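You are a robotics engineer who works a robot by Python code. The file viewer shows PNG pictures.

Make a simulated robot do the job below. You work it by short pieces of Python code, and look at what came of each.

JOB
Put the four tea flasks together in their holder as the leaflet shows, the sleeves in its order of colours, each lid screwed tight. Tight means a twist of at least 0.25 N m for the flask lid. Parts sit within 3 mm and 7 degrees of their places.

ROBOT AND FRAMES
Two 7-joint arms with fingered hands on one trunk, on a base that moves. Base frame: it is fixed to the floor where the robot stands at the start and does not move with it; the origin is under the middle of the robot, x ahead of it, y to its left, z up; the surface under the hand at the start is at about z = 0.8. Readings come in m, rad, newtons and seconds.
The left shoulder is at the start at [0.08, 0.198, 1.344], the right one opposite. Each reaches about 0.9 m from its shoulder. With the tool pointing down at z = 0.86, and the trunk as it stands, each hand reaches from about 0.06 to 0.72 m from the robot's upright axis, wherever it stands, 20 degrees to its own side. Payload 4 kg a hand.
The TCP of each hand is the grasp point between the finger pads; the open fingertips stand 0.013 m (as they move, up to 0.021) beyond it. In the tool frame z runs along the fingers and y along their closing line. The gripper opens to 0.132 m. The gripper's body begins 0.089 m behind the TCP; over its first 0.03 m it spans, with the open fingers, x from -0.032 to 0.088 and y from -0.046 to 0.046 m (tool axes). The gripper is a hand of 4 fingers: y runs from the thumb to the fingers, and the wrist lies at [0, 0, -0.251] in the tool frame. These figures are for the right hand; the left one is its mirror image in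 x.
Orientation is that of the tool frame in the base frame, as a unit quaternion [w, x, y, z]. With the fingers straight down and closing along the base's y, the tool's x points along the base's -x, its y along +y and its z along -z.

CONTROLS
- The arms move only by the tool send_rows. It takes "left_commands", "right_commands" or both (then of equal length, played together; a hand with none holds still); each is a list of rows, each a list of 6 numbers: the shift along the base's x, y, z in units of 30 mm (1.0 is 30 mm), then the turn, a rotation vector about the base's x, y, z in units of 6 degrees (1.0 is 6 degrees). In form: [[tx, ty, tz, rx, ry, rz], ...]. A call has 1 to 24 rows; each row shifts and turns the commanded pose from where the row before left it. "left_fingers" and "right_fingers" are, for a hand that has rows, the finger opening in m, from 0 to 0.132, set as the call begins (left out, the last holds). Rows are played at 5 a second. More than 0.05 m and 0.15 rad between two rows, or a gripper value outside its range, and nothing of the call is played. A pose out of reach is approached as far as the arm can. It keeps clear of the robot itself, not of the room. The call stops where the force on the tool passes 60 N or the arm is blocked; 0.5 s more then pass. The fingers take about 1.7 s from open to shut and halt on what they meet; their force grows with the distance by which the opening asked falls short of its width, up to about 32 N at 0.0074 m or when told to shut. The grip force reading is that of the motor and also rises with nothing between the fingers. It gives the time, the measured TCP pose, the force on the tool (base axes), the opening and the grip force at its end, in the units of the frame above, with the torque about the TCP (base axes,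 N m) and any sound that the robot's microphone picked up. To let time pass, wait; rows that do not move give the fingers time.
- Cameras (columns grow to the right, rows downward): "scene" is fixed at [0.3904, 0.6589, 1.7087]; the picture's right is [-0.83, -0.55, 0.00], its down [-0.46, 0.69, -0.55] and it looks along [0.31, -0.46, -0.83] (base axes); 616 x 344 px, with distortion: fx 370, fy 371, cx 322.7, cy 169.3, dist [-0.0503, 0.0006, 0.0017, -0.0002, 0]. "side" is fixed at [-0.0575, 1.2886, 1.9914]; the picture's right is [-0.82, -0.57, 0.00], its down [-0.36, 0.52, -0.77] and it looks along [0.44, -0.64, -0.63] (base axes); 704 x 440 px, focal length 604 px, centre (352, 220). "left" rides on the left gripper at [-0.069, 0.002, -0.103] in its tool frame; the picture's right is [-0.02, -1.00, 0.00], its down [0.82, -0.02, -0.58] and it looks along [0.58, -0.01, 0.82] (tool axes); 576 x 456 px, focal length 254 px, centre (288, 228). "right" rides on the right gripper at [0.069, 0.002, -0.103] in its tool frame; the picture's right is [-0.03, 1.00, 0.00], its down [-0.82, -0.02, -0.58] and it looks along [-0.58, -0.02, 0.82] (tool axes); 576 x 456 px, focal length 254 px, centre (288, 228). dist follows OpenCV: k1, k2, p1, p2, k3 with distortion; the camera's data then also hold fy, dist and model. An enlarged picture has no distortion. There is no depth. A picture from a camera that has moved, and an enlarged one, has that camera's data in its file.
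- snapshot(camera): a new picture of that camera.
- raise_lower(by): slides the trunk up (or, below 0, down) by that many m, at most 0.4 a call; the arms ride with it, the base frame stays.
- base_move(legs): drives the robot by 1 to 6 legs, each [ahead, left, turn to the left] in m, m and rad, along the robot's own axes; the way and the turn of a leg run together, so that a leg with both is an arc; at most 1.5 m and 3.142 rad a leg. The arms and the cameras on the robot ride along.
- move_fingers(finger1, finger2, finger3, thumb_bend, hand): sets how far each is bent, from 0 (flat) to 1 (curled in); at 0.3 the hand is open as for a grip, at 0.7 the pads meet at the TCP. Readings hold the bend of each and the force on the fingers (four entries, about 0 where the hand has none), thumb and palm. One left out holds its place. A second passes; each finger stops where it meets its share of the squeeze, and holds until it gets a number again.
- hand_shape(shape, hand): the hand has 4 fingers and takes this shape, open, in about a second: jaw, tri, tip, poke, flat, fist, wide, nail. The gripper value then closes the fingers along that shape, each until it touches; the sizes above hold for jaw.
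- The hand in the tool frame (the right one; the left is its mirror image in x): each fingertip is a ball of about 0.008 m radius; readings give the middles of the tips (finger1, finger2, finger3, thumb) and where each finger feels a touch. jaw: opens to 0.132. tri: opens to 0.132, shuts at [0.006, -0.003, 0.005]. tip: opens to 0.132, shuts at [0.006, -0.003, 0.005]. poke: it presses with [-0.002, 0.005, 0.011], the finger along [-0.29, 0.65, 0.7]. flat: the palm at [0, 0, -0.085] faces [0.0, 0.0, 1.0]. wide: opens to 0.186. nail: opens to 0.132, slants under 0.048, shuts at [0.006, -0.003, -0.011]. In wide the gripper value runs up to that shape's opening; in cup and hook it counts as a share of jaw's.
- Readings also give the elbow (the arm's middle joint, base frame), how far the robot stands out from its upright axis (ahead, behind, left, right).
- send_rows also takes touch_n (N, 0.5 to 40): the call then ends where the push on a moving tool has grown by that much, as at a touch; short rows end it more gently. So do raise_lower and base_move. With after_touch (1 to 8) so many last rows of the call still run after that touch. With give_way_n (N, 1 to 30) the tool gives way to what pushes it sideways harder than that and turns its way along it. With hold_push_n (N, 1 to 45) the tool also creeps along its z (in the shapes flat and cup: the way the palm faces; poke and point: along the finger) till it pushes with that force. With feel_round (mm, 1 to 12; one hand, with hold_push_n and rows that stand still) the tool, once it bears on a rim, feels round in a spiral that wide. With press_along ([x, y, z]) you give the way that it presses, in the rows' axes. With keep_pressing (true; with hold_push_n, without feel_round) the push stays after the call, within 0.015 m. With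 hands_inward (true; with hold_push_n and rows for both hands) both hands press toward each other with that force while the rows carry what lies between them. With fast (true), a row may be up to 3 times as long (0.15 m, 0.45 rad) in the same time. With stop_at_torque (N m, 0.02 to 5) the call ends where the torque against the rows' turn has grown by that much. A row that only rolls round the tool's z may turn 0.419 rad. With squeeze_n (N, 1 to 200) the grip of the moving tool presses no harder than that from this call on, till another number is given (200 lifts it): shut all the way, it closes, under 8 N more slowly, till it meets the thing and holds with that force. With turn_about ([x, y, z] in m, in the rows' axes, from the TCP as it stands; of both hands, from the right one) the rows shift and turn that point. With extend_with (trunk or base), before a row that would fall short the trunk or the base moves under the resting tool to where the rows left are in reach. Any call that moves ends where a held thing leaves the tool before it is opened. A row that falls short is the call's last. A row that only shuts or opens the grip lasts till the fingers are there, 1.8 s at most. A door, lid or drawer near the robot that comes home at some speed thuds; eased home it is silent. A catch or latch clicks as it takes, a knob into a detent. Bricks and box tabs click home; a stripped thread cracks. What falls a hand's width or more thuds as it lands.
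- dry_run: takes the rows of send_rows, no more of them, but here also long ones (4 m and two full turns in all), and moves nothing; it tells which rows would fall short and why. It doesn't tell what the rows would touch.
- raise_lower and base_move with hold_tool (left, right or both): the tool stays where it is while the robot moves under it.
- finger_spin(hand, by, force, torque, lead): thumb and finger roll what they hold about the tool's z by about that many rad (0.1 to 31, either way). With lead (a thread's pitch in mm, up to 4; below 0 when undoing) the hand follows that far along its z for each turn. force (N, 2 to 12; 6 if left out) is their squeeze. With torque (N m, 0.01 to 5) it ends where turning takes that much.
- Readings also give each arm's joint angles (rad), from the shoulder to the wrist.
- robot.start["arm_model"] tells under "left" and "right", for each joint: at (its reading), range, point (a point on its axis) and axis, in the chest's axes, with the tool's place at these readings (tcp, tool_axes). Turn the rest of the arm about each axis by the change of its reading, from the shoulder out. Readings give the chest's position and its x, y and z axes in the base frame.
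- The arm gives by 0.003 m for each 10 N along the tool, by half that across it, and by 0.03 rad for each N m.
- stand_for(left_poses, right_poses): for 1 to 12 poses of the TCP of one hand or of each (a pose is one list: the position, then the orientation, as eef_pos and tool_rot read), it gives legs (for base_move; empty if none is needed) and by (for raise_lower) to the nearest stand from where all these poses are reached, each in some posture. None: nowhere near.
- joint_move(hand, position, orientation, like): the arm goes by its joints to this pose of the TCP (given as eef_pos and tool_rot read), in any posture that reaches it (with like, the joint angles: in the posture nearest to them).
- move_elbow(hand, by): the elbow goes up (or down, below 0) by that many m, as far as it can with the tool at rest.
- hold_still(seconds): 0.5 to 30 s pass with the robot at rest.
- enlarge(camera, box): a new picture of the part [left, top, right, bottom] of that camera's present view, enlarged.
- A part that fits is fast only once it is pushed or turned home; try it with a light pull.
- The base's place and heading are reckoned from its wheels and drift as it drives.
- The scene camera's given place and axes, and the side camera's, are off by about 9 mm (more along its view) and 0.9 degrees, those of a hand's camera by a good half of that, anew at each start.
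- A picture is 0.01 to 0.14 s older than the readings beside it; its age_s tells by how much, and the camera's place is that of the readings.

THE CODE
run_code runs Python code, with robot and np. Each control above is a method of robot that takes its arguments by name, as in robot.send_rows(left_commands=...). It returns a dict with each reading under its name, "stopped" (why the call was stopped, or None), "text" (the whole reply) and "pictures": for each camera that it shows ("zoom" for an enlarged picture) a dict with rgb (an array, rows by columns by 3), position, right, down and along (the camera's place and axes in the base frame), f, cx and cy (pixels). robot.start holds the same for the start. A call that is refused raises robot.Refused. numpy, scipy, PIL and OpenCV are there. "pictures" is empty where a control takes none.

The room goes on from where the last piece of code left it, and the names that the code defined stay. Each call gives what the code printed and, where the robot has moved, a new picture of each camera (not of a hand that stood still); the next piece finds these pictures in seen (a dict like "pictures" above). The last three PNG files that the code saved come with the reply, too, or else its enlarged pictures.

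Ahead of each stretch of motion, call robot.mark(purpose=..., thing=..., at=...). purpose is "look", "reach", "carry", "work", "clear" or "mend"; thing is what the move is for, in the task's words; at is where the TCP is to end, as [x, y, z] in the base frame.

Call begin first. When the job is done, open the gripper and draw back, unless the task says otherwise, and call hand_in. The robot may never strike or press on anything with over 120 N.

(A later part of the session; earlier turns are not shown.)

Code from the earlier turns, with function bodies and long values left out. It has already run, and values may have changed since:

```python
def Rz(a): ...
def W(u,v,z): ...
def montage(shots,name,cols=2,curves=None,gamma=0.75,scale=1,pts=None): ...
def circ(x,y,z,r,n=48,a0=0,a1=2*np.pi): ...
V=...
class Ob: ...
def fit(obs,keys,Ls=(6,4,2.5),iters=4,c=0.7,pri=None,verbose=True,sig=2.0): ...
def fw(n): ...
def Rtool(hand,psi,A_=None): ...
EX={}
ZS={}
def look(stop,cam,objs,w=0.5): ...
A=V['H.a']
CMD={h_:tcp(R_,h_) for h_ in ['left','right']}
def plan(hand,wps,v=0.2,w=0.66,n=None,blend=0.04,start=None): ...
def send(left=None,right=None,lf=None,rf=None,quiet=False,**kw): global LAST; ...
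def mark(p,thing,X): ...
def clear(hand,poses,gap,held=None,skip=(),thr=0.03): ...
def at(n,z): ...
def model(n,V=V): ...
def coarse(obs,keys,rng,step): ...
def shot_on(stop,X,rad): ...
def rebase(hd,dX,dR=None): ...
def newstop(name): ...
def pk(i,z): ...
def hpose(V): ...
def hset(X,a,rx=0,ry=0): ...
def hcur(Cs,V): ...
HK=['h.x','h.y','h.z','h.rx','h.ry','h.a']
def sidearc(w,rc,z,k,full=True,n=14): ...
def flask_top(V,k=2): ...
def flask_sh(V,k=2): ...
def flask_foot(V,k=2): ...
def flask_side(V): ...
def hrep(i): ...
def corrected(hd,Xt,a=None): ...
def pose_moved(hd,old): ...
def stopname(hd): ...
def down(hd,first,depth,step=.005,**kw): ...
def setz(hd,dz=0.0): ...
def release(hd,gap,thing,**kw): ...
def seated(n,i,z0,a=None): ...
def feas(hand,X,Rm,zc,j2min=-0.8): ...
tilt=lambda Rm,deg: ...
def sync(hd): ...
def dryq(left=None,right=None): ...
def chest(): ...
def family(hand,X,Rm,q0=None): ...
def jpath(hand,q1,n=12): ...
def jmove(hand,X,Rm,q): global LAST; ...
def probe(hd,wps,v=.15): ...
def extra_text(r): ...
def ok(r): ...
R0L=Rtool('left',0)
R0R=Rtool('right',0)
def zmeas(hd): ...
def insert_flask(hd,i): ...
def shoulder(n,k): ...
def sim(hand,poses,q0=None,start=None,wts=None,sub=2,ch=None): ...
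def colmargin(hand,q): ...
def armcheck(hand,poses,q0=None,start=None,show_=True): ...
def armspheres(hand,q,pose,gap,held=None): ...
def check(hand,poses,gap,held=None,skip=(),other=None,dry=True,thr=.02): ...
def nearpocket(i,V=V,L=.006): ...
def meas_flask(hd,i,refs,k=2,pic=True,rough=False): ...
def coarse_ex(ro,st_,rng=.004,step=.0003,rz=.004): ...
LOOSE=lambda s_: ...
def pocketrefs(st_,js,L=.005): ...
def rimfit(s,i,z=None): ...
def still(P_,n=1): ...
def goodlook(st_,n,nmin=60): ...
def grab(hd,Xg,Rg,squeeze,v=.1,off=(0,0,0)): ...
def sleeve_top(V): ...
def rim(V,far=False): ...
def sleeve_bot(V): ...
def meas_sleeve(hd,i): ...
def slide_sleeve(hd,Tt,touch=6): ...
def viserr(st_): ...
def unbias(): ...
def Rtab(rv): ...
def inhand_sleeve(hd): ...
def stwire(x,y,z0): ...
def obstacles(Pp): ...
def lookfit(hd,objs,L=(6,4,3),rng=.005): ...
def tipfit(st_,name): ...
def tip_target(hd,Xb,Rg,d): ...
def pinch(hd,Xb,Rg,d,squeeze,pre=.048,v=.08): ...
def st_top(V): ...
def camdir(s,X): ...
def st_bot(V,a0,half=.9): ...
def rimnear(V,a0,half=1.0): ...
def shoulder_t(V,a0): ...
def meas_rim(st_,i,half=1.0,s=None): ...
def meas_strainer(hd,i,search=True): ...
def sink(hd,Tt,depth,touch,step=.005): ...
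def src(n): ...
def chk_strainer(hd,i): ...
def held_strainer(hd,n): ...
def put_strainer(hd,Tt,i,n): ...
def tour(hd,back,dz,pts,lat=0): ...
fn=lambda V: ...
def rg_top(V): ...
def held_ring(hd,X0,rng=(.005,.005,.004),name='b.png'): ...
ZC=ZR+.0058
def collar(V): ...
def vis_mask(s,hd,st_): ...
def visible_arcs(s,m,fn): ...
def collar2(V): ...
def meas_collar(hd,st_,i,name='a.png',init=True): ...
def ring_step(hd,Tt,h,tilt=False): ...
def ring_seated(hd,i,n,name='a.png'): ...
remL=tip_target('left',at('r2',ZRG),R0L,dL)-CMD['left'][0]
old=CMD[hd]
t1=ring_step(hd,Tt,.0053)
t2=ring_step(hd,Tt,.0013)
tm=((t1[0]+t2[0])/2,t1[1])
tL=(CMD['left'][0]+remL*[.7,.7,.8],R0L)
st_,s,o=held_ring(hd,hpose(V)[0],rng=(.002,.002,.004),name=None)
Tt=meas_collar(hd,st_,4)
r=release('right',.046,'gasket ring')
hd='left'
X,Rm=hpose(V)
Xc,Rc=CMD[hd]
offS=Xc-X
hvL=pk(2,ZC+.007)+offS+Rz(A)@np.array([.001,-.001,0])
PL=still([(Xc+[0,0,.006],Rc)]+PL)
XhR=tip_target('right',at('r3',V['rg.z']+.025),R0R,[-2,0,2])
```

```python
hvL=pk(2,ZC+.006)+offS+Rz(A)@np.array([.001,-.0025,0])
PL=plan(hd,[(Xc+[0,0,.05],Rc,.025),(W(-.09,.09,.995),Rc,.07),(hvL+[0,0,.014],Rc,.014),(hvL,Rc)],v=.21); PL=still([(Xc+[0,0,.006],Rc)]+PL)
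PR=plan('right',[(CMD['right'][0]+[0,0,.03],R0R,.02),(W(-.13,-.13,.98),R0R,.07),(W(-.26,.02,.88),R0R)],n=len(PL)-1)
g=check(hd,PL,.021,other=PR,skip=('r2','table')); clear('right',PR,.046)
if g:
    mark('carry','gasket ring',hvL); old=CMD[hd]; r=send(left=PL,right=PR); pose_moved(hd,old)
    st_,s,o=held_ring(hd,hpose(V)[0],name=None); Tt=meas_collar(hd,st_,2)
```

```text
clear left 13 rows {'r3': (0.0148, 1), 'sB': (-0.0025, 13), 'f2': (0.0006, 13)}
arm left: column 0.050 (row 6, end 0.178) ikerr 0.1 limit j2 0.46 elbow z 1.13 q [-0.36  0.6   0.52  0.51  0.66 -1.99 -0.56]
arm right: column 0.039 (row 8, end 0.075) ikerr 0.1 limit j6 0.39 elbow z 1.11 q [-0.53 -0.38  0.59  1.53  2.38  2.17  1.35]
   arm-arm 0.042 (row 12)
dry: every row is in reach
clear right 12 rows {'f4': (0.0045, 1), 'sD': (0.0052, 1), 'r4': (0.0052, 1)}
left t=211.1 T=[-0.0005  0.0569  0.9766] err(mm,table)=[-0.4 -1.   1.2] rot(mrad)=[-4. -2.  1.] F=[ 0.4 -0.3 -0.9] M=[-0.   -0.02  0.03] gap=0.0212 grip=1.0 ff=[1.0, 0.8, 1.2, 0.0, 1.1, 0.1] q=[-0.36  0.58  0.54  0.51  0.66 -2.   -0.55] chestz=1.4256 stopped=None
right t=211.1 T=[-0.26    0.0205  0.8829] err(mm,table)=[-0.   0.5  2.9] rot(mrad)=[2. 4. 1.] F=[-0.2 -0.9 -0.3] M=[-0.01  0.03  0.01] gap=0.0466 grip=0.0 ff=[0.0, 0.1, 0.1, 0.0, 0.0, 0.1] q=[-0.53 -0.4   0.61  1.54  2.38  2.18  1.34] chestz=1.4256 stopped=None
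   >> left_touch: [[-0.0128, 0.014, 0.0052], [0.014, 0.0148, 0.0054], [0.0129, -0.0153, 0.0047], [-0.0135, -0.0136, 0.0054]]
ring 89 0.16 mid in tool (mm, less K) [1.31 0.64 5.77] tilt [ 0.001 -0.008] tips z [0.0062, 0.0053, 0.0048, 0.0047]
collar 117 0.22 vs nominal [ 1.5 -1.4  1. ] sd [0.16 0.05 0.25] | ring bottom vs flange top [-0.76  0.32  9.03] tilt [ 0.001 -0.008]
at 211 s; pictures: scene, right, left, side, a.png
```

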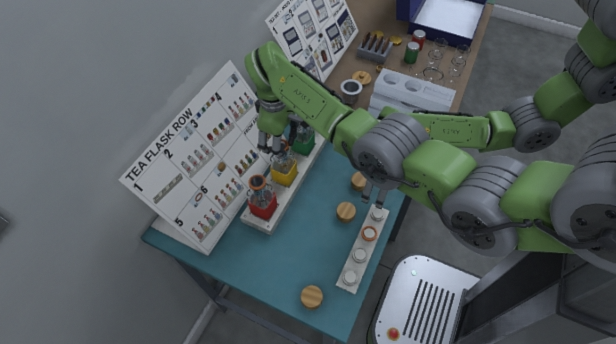

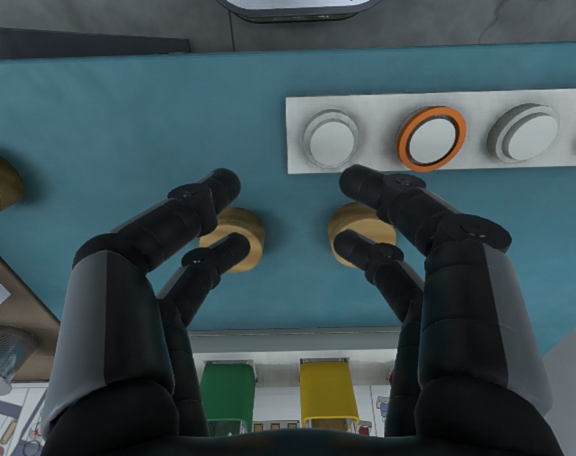

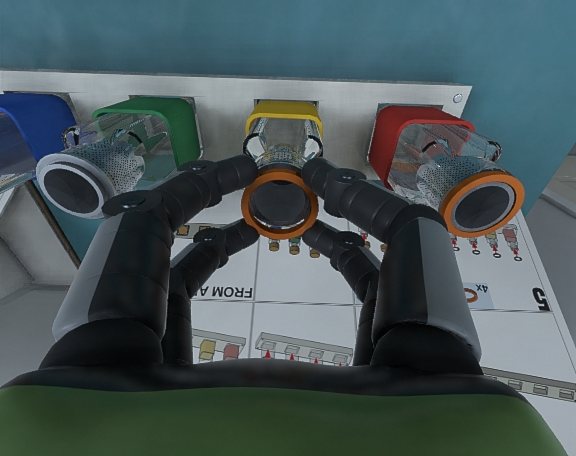

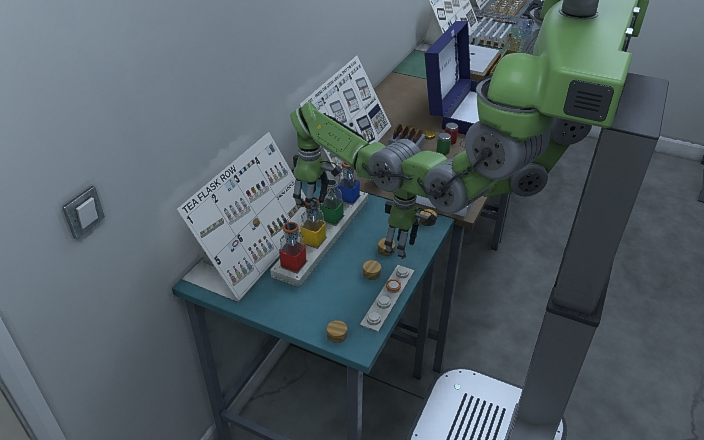

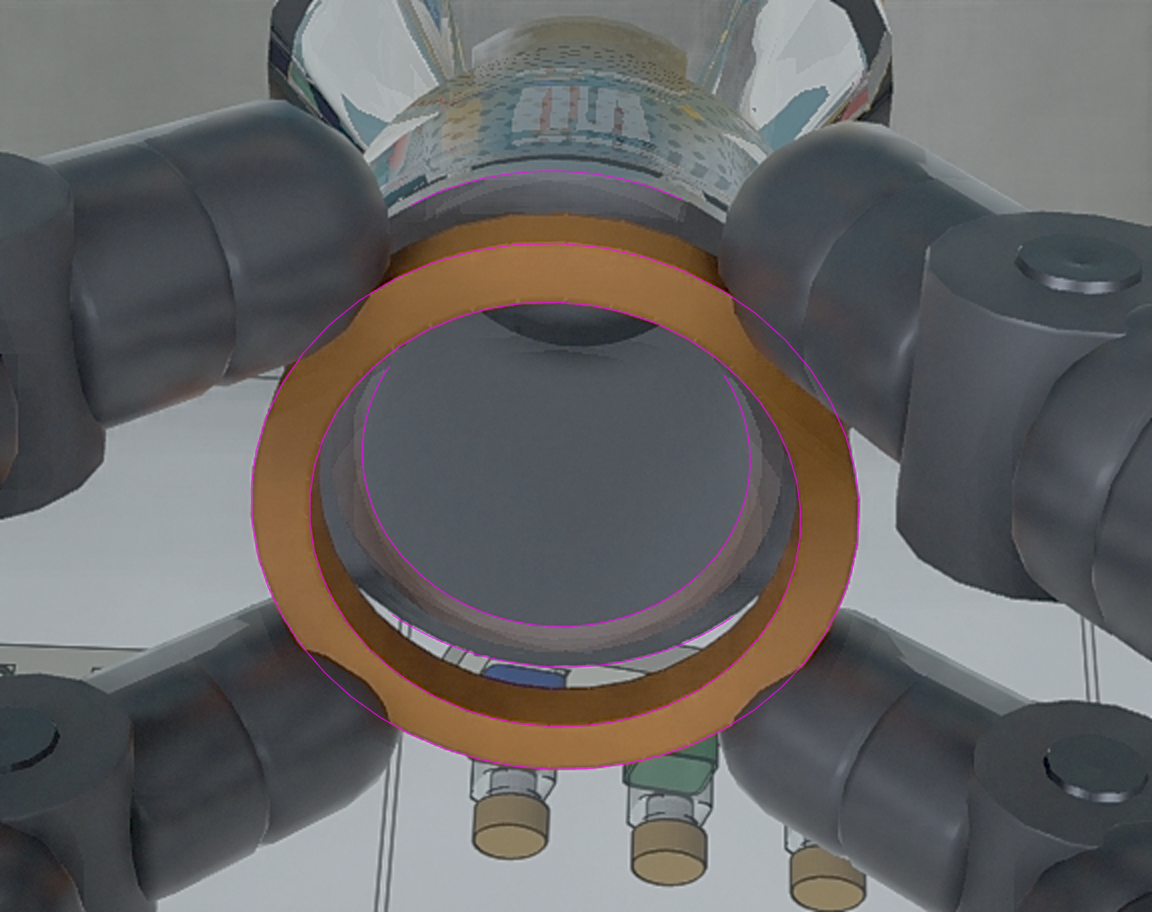

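```python
def ring_down(hd,Tt,i,other=None,**kw):
    old=CMD[hd]; h0=V['h.z']-Tt[2]-.0021; hs=[h0-.0015,max(h0-.004,.005),.004,.0014,.0014]; P_=[ring_step(hd,Tt,h) for h in hs]
    r=send(**{hd:P_},**(other or {}),**kw); pose_moved(hd,old)
    st_,s,o=held_ring(hd,hpose(V)[0],rng=(.002,.002,.004),name=None); return meas_collar(hd,st_,i)
Tt=ring_down('left',Tt,2)
```

```text
left t=212.2 T=[-0.      0.0562  0.9677] err(mm,table)=[-0.6 -1.5 -0.1] rot(mrad)=[-4.  0.  1.] F=[ 0.8 -1.1  0.2] M=[0. 0. 0.] gap=0.0212 grip=0.8 ff=[1.0, 0.8, 1.1, 0.0, 1.1, 0.1] q=[-0.36  0.6   0.51  0.5   0.65 -1.96 -0.57] chestz=1.4259 stopped=None
   >> left_touch: [[-0.0131, 0.0139, 0.006], [0.0141, 0.0157, 0.0052], [0.0127, -0.0155, 0.0058], [-0.0139, -0.013, 0.006]]
ring 92 0.15 mid in tool (mm, less K) [1.35 0.7  5.83] tilt [ 0.001 -0.008] tips z [0.0062, 0.0053, 0.0048, 0.0047]
collar 132 0.12 vs nominal [ 1.3 -1.6 -1.3] sd [0.13 0.04 0.23] | ring bottom vs flange top [ 0.03 -0.63  1.79] tilt [ 0.001 -0.008]
at 212 s; pictures: scene, left, side, a.png
```

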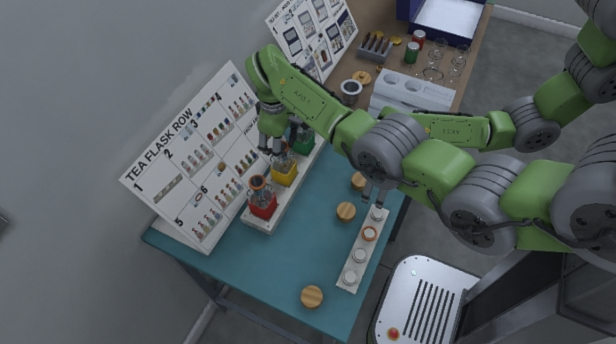

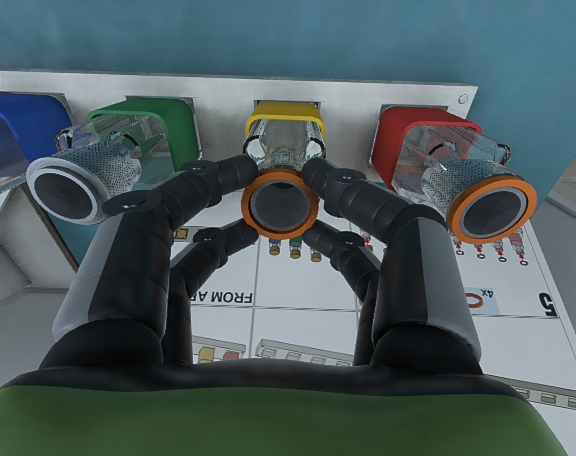

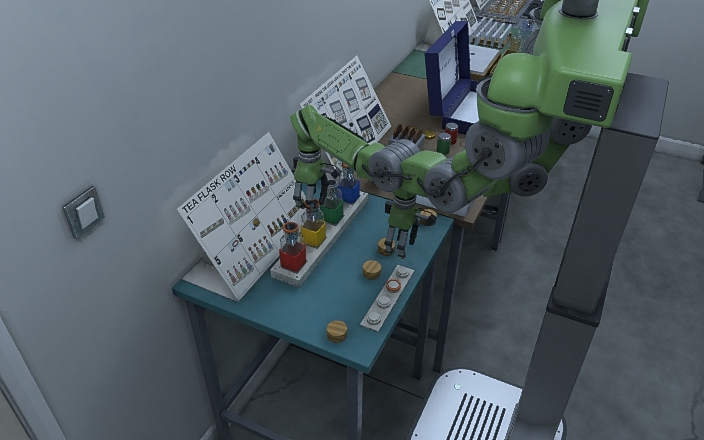

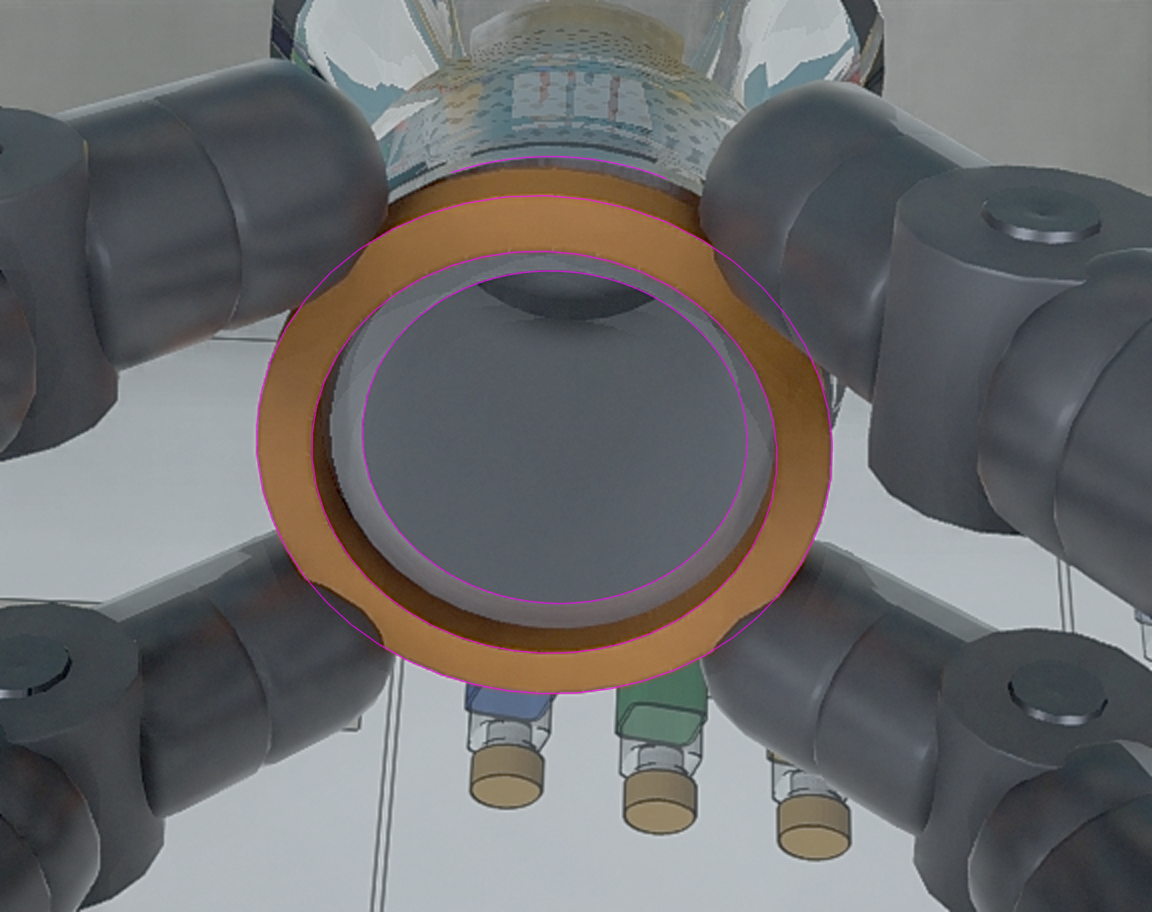

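```python
r=release('left',.046,'gasket ring'); ring_seated('left',2,'r2')
for hd,i in (('left',1),('left',2),('right',3),('right',4)):
    X=pk(i,.965); S=sim(hd,plan(hd,[(X,Rtool(hd,0))],n=8)); q=S[-1][0]
    S2=sim(hd,[(X,Rtool(hd,np.radians(a))) for a in (-10,-20,-30)],q,(X,Rtool(hd,0)))
    print(hd,i,np.round(q,2),np.round(S2[-1][0],2))
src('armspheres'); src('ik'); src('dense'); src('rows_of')
```

```text
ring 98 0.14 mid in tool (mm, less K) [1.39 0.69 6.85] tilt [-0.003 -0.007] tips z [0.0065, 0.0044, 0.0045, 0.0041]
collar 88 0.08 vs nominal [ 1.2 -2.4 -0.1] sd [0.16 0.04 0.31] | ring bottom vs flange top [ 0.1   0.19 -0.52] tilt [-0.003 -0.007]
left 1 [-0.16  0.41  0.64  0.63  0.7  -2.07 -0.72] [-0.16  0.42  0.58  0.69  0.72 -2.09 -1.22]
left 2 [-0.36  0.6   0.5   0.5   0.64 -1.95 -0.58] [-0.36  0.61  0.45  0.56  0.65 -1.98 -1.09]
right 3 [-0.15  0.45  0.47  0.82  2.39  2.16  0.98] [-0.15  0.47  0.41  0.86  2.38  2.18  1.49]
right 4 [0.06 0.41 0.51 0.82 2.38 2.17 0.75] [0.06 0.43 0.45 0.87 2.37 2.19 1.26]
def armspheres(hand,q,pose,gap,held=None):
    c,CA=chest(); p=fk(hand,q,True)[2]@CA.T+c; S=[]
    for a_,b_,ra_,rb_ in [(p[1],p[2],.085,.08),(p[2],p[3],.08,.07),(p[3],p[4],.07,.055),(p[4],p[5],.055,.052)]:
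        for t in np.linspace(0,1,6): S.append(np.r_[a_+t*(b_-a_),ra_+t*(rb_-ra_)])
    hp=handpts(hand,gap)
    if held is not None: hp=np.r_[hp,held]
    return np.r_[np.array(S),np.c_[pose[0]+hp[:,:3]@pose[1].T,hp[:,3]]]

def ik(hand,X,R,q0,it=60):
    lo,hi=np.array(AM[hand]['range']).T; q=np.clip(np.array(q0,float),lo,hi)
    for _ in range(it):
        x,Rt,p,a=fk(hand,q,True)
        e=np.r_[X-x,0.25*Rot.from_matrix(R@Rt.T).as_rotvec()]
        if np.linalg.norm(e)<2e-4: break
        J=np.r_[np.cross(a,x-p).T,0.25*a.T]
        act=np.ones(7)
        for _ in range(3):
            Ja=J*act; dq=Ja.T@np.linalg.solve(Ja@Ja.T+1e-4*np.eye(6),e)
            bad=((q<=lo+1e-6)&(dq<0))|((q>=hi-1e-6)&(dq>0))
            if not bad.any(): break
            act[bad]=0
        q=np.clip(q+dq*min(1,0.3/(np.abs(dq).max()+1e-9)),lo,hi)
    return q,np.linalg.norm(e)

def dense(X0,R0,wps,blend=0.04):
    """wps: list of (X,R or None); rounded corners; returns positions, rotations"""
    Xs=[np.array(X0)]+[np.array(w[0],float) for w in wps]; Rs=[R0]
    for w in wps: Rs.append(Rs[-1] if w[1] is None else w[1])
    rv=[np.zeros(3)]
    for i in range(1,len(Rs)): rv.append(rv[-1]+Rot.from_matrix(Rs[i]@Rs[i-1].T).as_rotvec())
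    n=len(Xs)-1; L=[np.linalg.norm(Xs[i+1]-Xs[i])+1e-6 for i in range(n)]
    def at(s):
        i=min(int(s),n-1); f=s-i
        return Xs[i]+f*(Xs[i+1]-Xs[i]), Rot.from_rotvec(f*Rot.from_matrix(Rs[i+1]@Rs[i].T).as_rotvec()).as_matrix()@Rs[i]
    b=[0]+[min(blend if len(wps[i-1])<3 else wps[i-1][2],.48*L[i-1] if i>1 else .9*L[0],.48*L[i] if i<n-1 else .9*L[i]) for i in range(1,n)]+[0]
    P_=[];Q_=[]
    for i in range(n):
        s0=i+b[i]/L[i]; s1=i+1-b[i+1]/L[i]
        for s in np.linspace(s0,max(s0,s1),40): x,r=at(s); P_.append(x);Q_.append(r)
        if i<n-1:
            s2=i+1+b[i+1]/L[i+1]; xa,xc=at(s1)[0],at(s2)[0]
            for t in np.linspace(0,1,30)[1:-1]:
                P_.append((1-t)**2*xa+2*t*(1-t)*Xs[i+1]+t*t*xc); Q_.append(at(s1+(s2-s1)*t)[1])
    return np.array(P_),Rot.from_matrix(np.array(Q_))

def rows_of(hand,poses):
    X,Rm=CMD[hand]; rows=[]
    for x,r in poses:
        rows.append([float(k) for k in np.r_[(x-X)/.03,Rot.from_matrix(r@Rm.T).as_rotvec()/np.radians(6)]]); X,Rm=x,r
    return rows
at 214 s; pictures: scene, left, side, a.png
```

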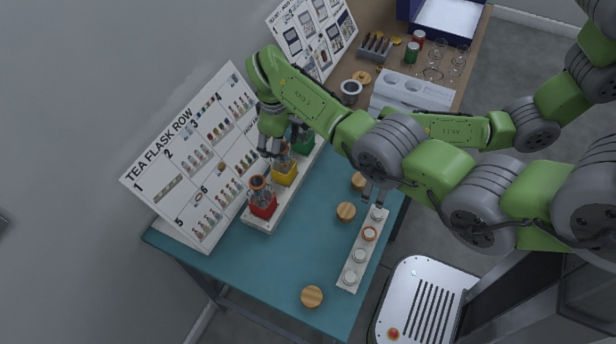

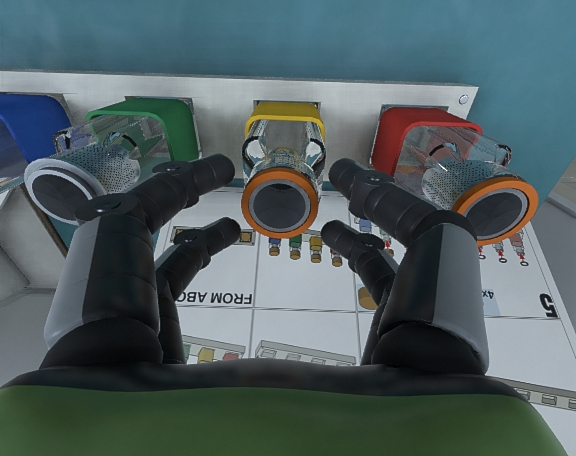

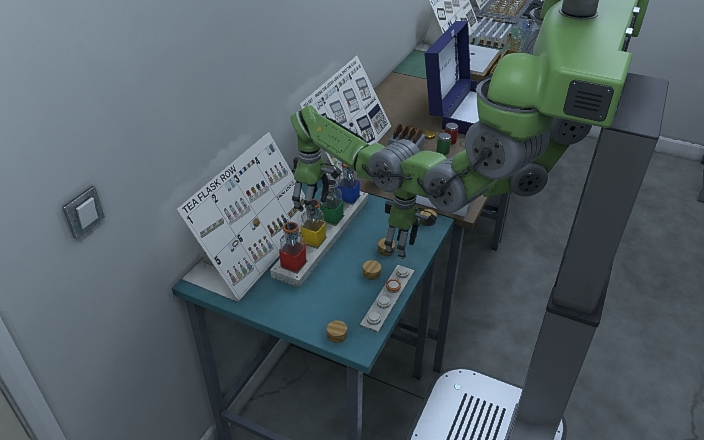

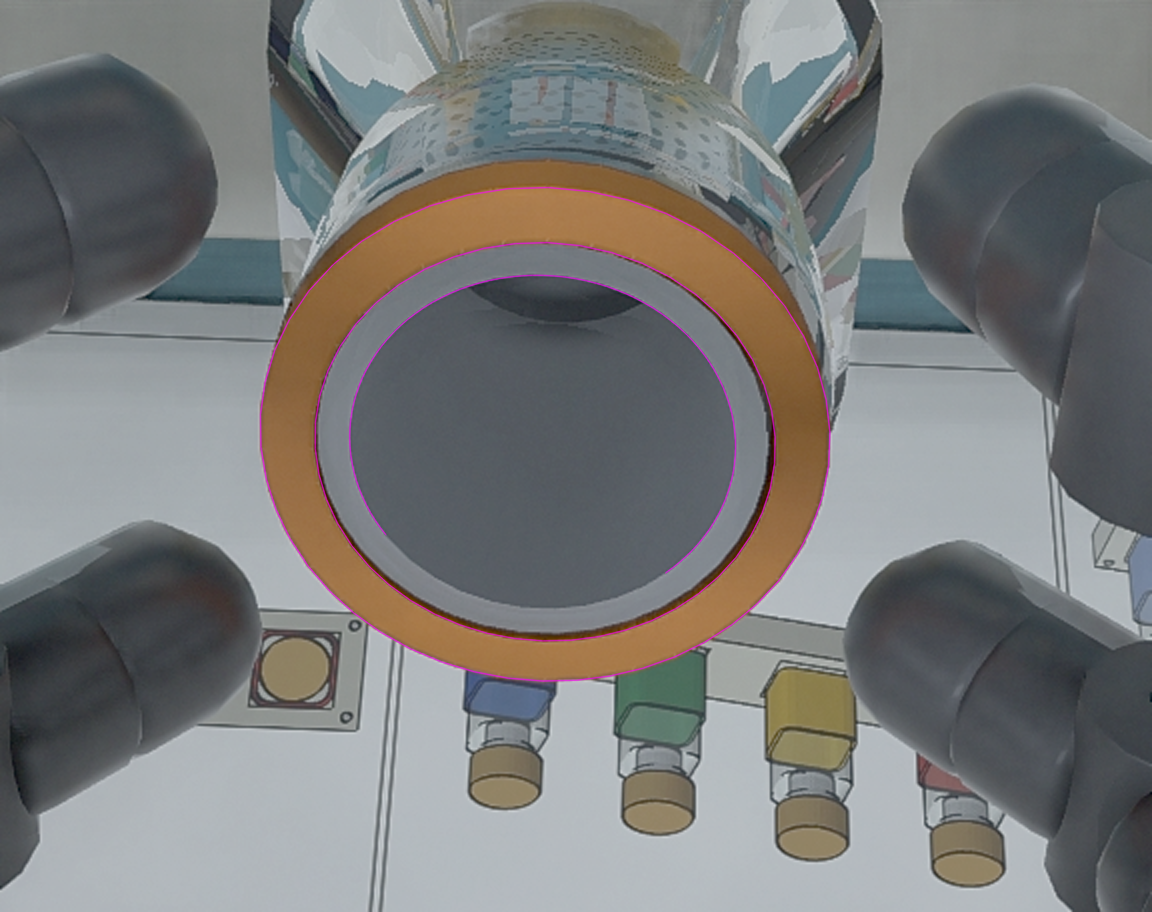

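```python
ZL=V['ld.z']-.011
RgL=Rtool('left',np.radians(60)); XhL=tip_target('left',at('lA',ZL+.04),RgL,[0,-1,1])
PL=still(plan('left',[(CMD['left'][0]+[0,0,.035],R0L,.02),(W(-.11,.17,.99),Rtool('left',np.radians(25)),.07),(XhL+[0,0,.035],Rtool('left',np.radians(55)),.03),(XhL,RgL)],v=.22,w=.72))
XhR=tip_target('right',at('r3',V['rg.z']+.025),R0R,[-2,0,2.5])
PR=[CMD['right']]*5+plan('right',[(XhR+[0,0,.02],R0R,.02),(XhR,R0R)],n=len(PL)-7)
g=check('left',PL,.07,other=PR); clear('right',PR,.046)
if g:
    mark('reach','gasket ring',XhR-[0,0,.027]); r=send(left=PL,right=PR,lf=.066)
    sR_=lookfit('right',['r3']); dR=viserr(sR_); sL=lookfit('left',['lA']); dL=viserr(sL)
    montage([ZS[sL,'lA'],ZS[sL,'lA']],'a.png',2,[[],model('lA')],scale=1.6,gamma=.6)
```

```text
clear left 13 rows {'f2': (0.0178, 1), 'sB': (0.017, 3), 'r2': (0.0167, 3)}
arm left: column -0.000 (row 10, end 0.006) ikerr 0.1 limit j4 0.47 elbow z 1.15 q [ 0.21 -0.54  0.99  1.12  0.62 -1.91 -0.12]
arm right: column 0.076 (row 1, end 0.078) ikerr 0.2 limit j5 0.40 elbow z 1.11 q [-0.78 -0.19  0.47  1.37  2.46  2.03  1.68]
   arm-arm 0.047 (row 1)
dry: every row is in reach
clear right 11 rows {'r3': (0.0139, 11), 'lB': (0.027, 11), 'table': (0.0299, 11)}
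left t=217.1 T=[-0.2151  0.3244  0.8593] err(mm,table)=[-0.7 -0.3  0.6] rot(mrad)=[ 3. -5.  3.] F=[-0.  -0.2  0.4] M=[-0.03 -0.02  0.03] gap=0.0656 grip=0.0 ff=[0.0, 0.0, 0.0, 0.0, 0.1, 0.1] q=[ 0.21 -0.53  0.96  1.16  0.62 -1.92 -0.11] chestz=1.4256 stopped=None
right t=217.1 T=[-0.2773  0.1112  0.8478] err(mm,table)=[-0.5 -0.7  0.6] rot(mrad)=[2. 4. 1.] F=[ 0.7  0.4 -0.2] M=[-0.01  0.02  0.01] gap=0.0466 grip=0.0 ff=[0.0, 0.0, 0.0, 0.1, 0.0, 0.1] q=[-0.77 -0.21  0.5   1.36  2.47  2.02  1.67] chestz=1.4256 stopped=None
r87 {'r3': (147, 0.12)} extra(table) [-1.9  0.2  1.7] [0. 0. 0.]
   seen err [-3.  -0.9  1.5]
l88 {'lA': (43, 0.16)} extra(table) [-0.6  1.6 -0.8] [0. 0. 0.]
   seen err [-1.   1.4  0.6]
at 217 s; pictures: scene, right, left, side, a.png
```

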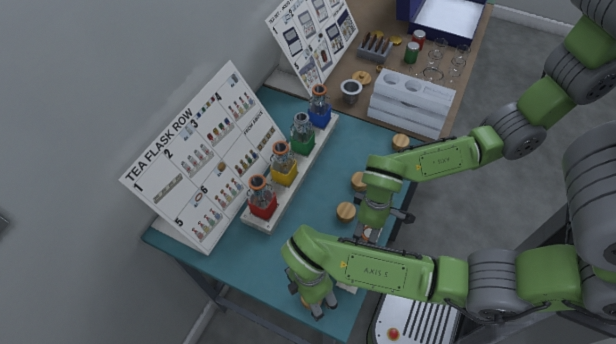

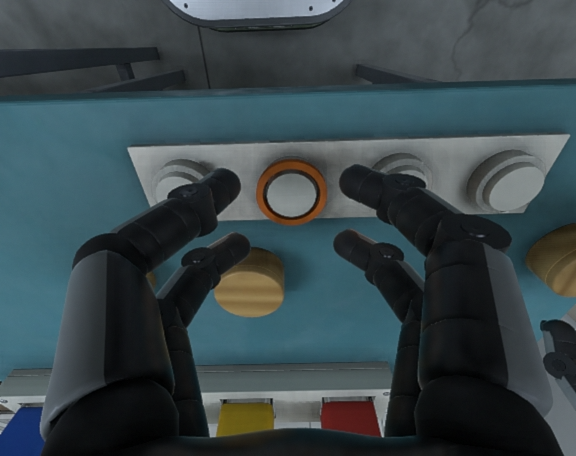

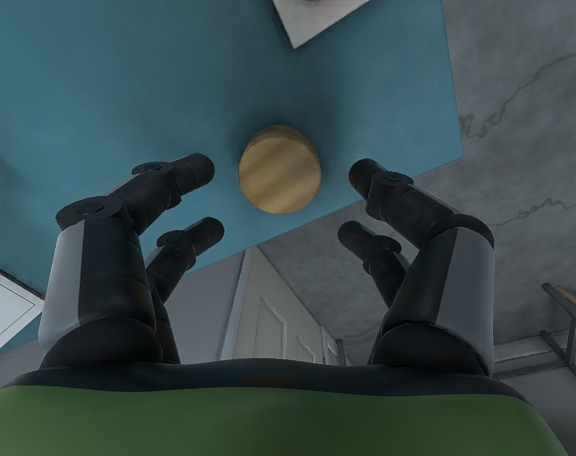

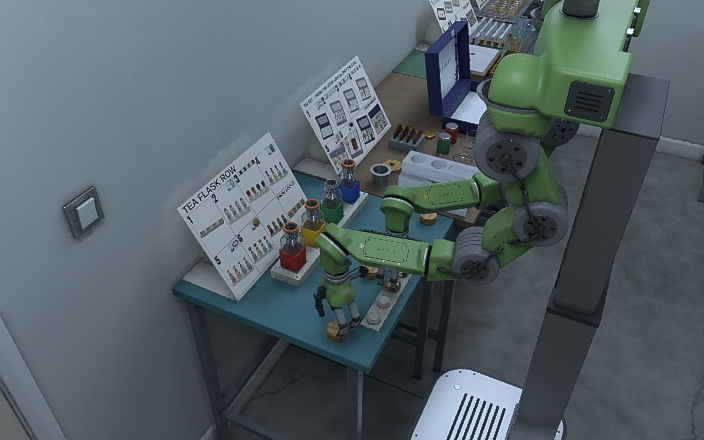

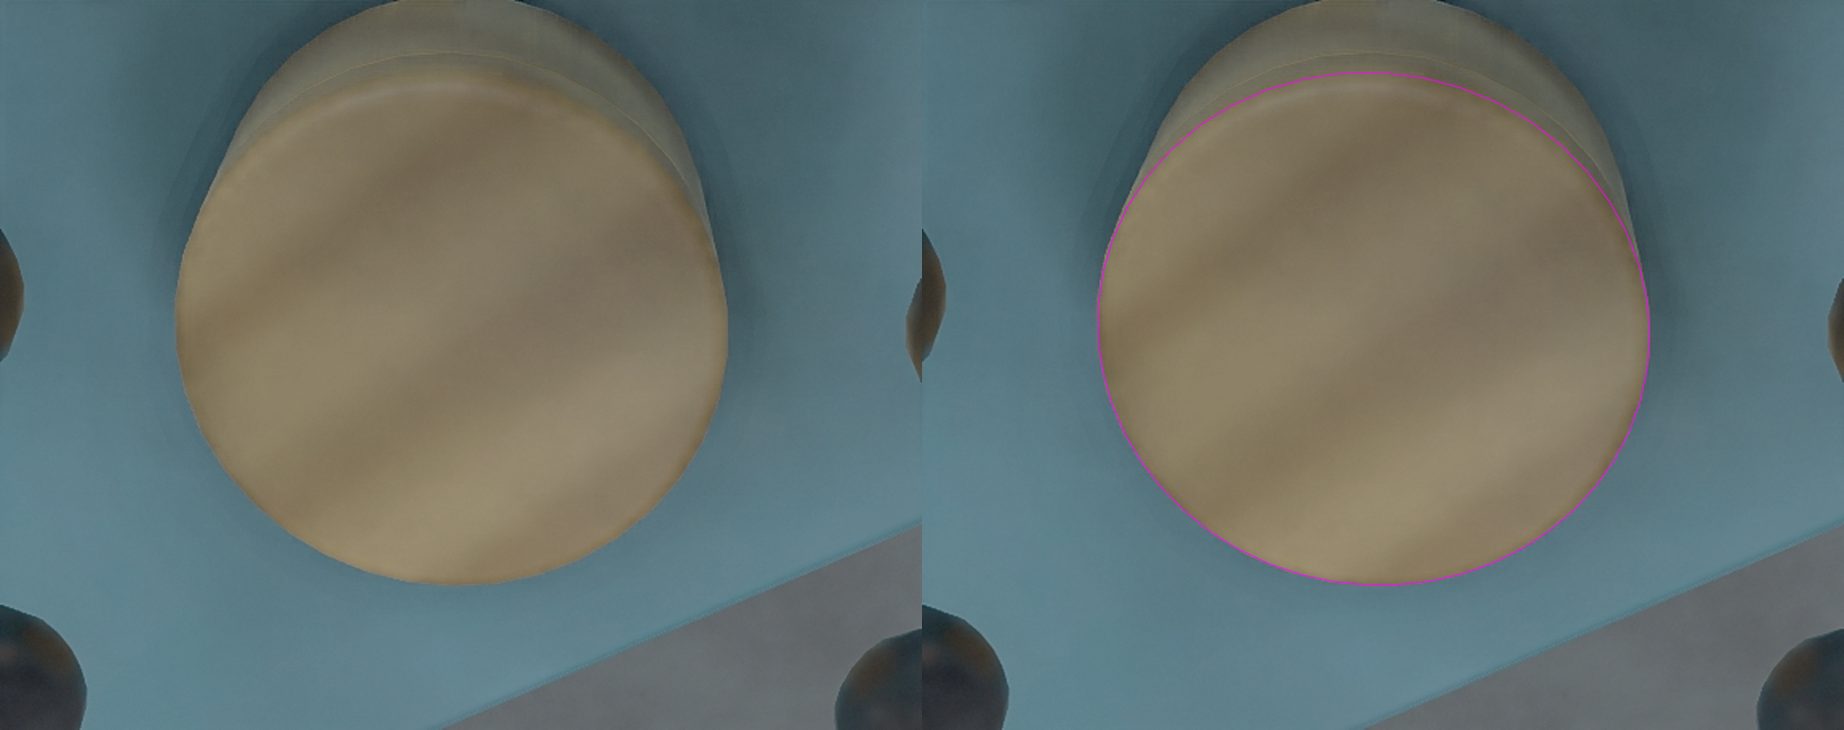

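```python
V.update({'ld.R':.026,'ld.h':.0275,'ld.s':.0205,'ld.f':.002})
def lid_local(s,X,Rm,V,parts='tbs',n=40):
    """silhouette arcs of a lid with rounded top edge, seen from shot s; X = bottom centre"""
    p,_=s.pose(); c=Rm.T@(p-X); a0=np.arctan2(c[1],c[0]); out=[]; R_,h,f=V['ld.R'],V['ld.h'],V['ld.f']
    if 't' in parts:
        half=np.pi-np.arccos(min(1,R_/np.hypot(c[0],c[1])))-.12; th=a0+np.pi+np.linspace(-half,half,2*n)
        er=np.c_[np.cos(th),np.sin(th),0*th]; C=er*(R_-f)+[0,0,h-f]; d=c-C; dr=(d*er).sum(1); dz=d[:,2]; nn=np.hypot(dr,dz)
        out.append(C+f*(er*(dz/nn)[:,None]+np.outer(-dr/nn,[0,0,1])))
    half=np.arccos(min(1,R_/np.hypot(c[0],c[1])))-.15
    if 'b' in parts: out.append(circ(0,0,0,R_,n,a0-half,a0+half))
    if 's' in parts: out.append(circ(0,0,V['ld.s'],R_,n,a0-half*.8,a0+half*.8))
    return [C@Rm.T+X for C in out]
sA_=shot_on(sL,at('lA',.812),.042); sB_=shot_on(sR_,at('lB',.812),.042)
sB2=ZS['r53','lB']; sC2=ZS['r53','lC']
oL=[Ob(s,(lambda V,s=s,n=n:lid_local(s,at(n,V['zt']),np.eye(3),V,'tb'))) for s,n in ((sA_,'lA'),(sB_,'lB'),(sB2,'lB'),(sC2,'lC'))]
ks=['ld.R','ld.h','lA.x','lA.y','lB.x','lB.y','lC.x','lC.y']+[f'@{k}.{i}' for k in (sL,) for i in (2,)]+[f'@r53.{i}' for i in range(3)]
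pri={k:(0,.0015) for k in ks if k[0]=='@'}
fit(oL,ks,Ls=(14,8,4,3),pri=pri)
print([(len(o.res()),np.median(np.abs(o.res())).round(2)) for o in oL])
montage([o.s for o in oL],'a.png',2,[lid_local(o.s,at(n,V['zt']),np.eye(3),V) for o,n in zip(oL,('lA','lB','lB','lC'))],scale=1.3,gamma=.6)
```

```text
n 466 med 0.14 ld.R=0.0258(0.1) ld.h=0.0269(0.2) lA.x=0.5376(0.1) lA.y=0.4709(0.2) lB.x=0.5896(0.2) lB.y=0.2326(0.1) lC.x=0.6083(0.2) lC.y=0.1263(0.3) @l88.2=-0.0000(0.3) @r53.0=-0.0017(0.2) @r53.1=-0.0001(0.4) @r53.2=0.0010(0.6)
[(121, np.float64(0.13)), (103, np.float64(0.11)), (121, np.float64(0.17)), (121, np.float64(0.19))]
at 217 s; pictures: a.png
```

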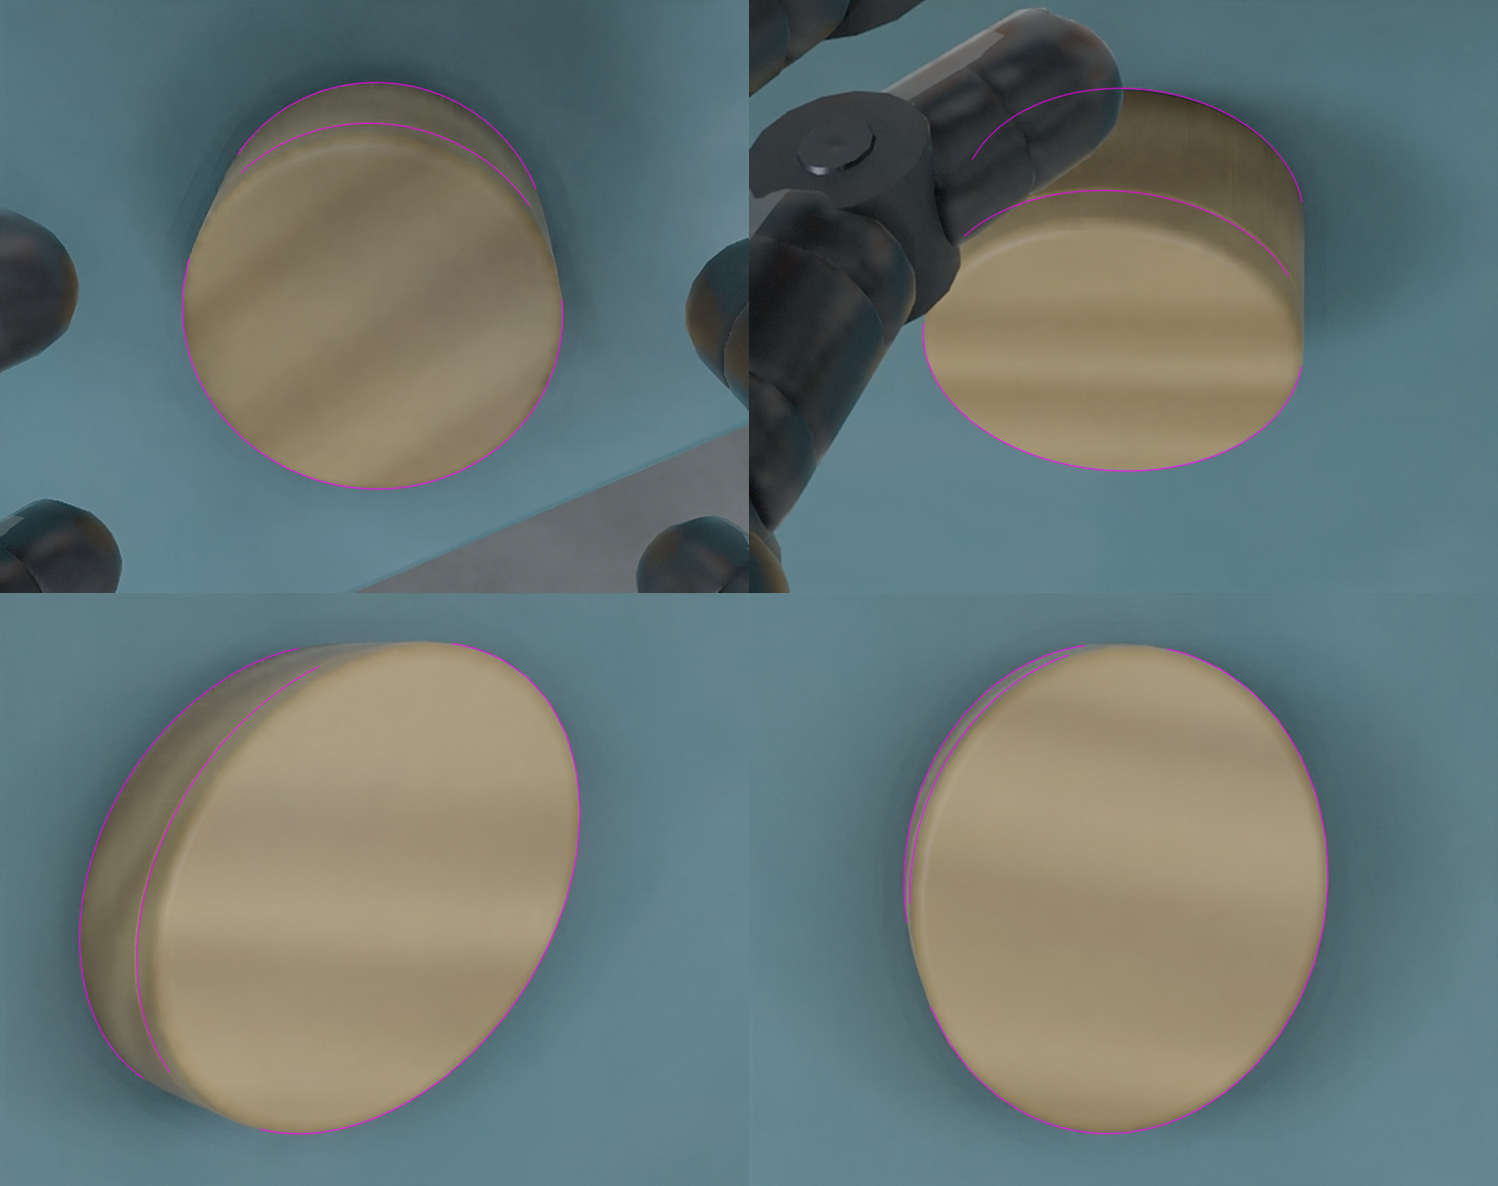

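```python
def lid_look(hd,n):
    st_=stopname(hd); look(st_,hd,[]); s=shot_on(st_,at(n,.812),.042); o=Ob(s,lambda V:lid_local(s,at(n,V['zt']),np.eye(3),V,'tb'))
    ks=[f'@{st_}.{i}' for i in range(3)]; coarse([o],ks,[.006,.006,.003],[.0006,.0006,.0015]); fit([o],ks,Ls=(8,4,3),verbose=False,pri={k:(0,.003) for k in ks})
    print(n,len(o.res()),np.median(np.abs(o.res())).round(2),'extra',np.round(Rz(-A)@EX[st_][:3]*1000,1)); return viserr(st_)
dL=lid_look('left','lA'); ZL=V['zt']+.0155
RgL=Rtool('left',np.radians(90)); XgL=tip_target('left',at('lA',ZL),RgL,dL); PL=still(plan('left',[(XgL,RgL)],n=5))
ZRG=V['rg.z']-.0016; XgR=tip_target('right',at('r3',ZRG),R0R,dR); PR=still(plan('right',[(XgR,R0R)],n=4))
g=check('left',PL,.066,other=PR); clear('right',PR,.046,thr=.012)
if g:
    r=send(left=PL,right=PR)
    sR_=lookfit('right',['r3']); dR=viserr(sR_); remR=tip_target('right',at('r3',ZRG),R0R,dR)-CMD['right'][0]
    dL=lid_look('left','lA'); remL=tip_target('left',at('lA',ZL),RgL,dL)-CMD['left'][0]; print('remaining L,R',np.round(Rz(-A)@remL*1000,1),np.round(Rz(-A)@remR*1000,1))
```

```text
lA 121 0.13 extra [-0.6  1.6 -0. ]
   seen err [-1.   1.4  1.3]
clear left 6 rows {'lA': (0.0092, 5), 'table': (0.0012, 5)}
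arm left: column 0.009 (row 1, end 0.016) ikerr 0.1 limit j2 0.64 elbow z 1.14 q [ 0.2  -0.47  0.89  1.04  0.55 -1.76  0.34]
arm right: column 0.075 (row 4, end 0.075) ikerr 0.0 limit j5 0.34 elbow z 1.11 q [-0.77 -0.16  0.43  1.3   2.52  1.92  1.73]
   arm-arm 0.079 (row 3)
dry: every row is in reach
clear right 5 rows {'r3': (0.0056, 4), 'table': (0.0043, 4)}
left t=218.5 T=[-0.2134  0.3217  0.8204] err(mm,table)=[ 0.3 -1.2  1.9] rot(mrad)=[ 3. -0. -1.] F=[-0.7  0.6  0.2] M=[0.   0.01 0.03] gap=0.0656 grip=0.1 ff=[0.1, 0.1, 0.1, 0.0, 0.0, 0.0] q=[ 0.2  -0.48  0.91  1.04  0.55 -1.77  0.35] chestz=1.4256 stopped=None
right t=218.5 T=[-0.2764  0.1108  0.8216] err(mm,table)=[-0.6 -1.9 -0. ] rot(mrad)=[2. 4. 1.] F=[-0.1  0.   0. ] M=[-0.02 -0.01 -0.01] gap=0.0466 grip=0.1 ff=[0.0, 0.0, 0.0, 0.0, 0.0, 0.1] q=[-0.77 -0.17  0.44  1.31  2.52  1.92  1.72] chestz=1.4256 stopped=None
r90 {'r3': (147, 0.11)} extra(table) [-0.7 -1.   0.9] [-0.  0. -0.]
   seen err [-2.3 -1.2  1.4]
lA 121 0.14 extra [-1.7  0.4  1.2]
   seen err [-0.6  0.1  1.7]
remaining L,R [-0.4  1.3 -0.4] [-0.7  0.3  0.1]
at 218 s; pictures: scene, right, left, side, 798_zoom.png, 802_zoom.png, 804_zoom.png
```

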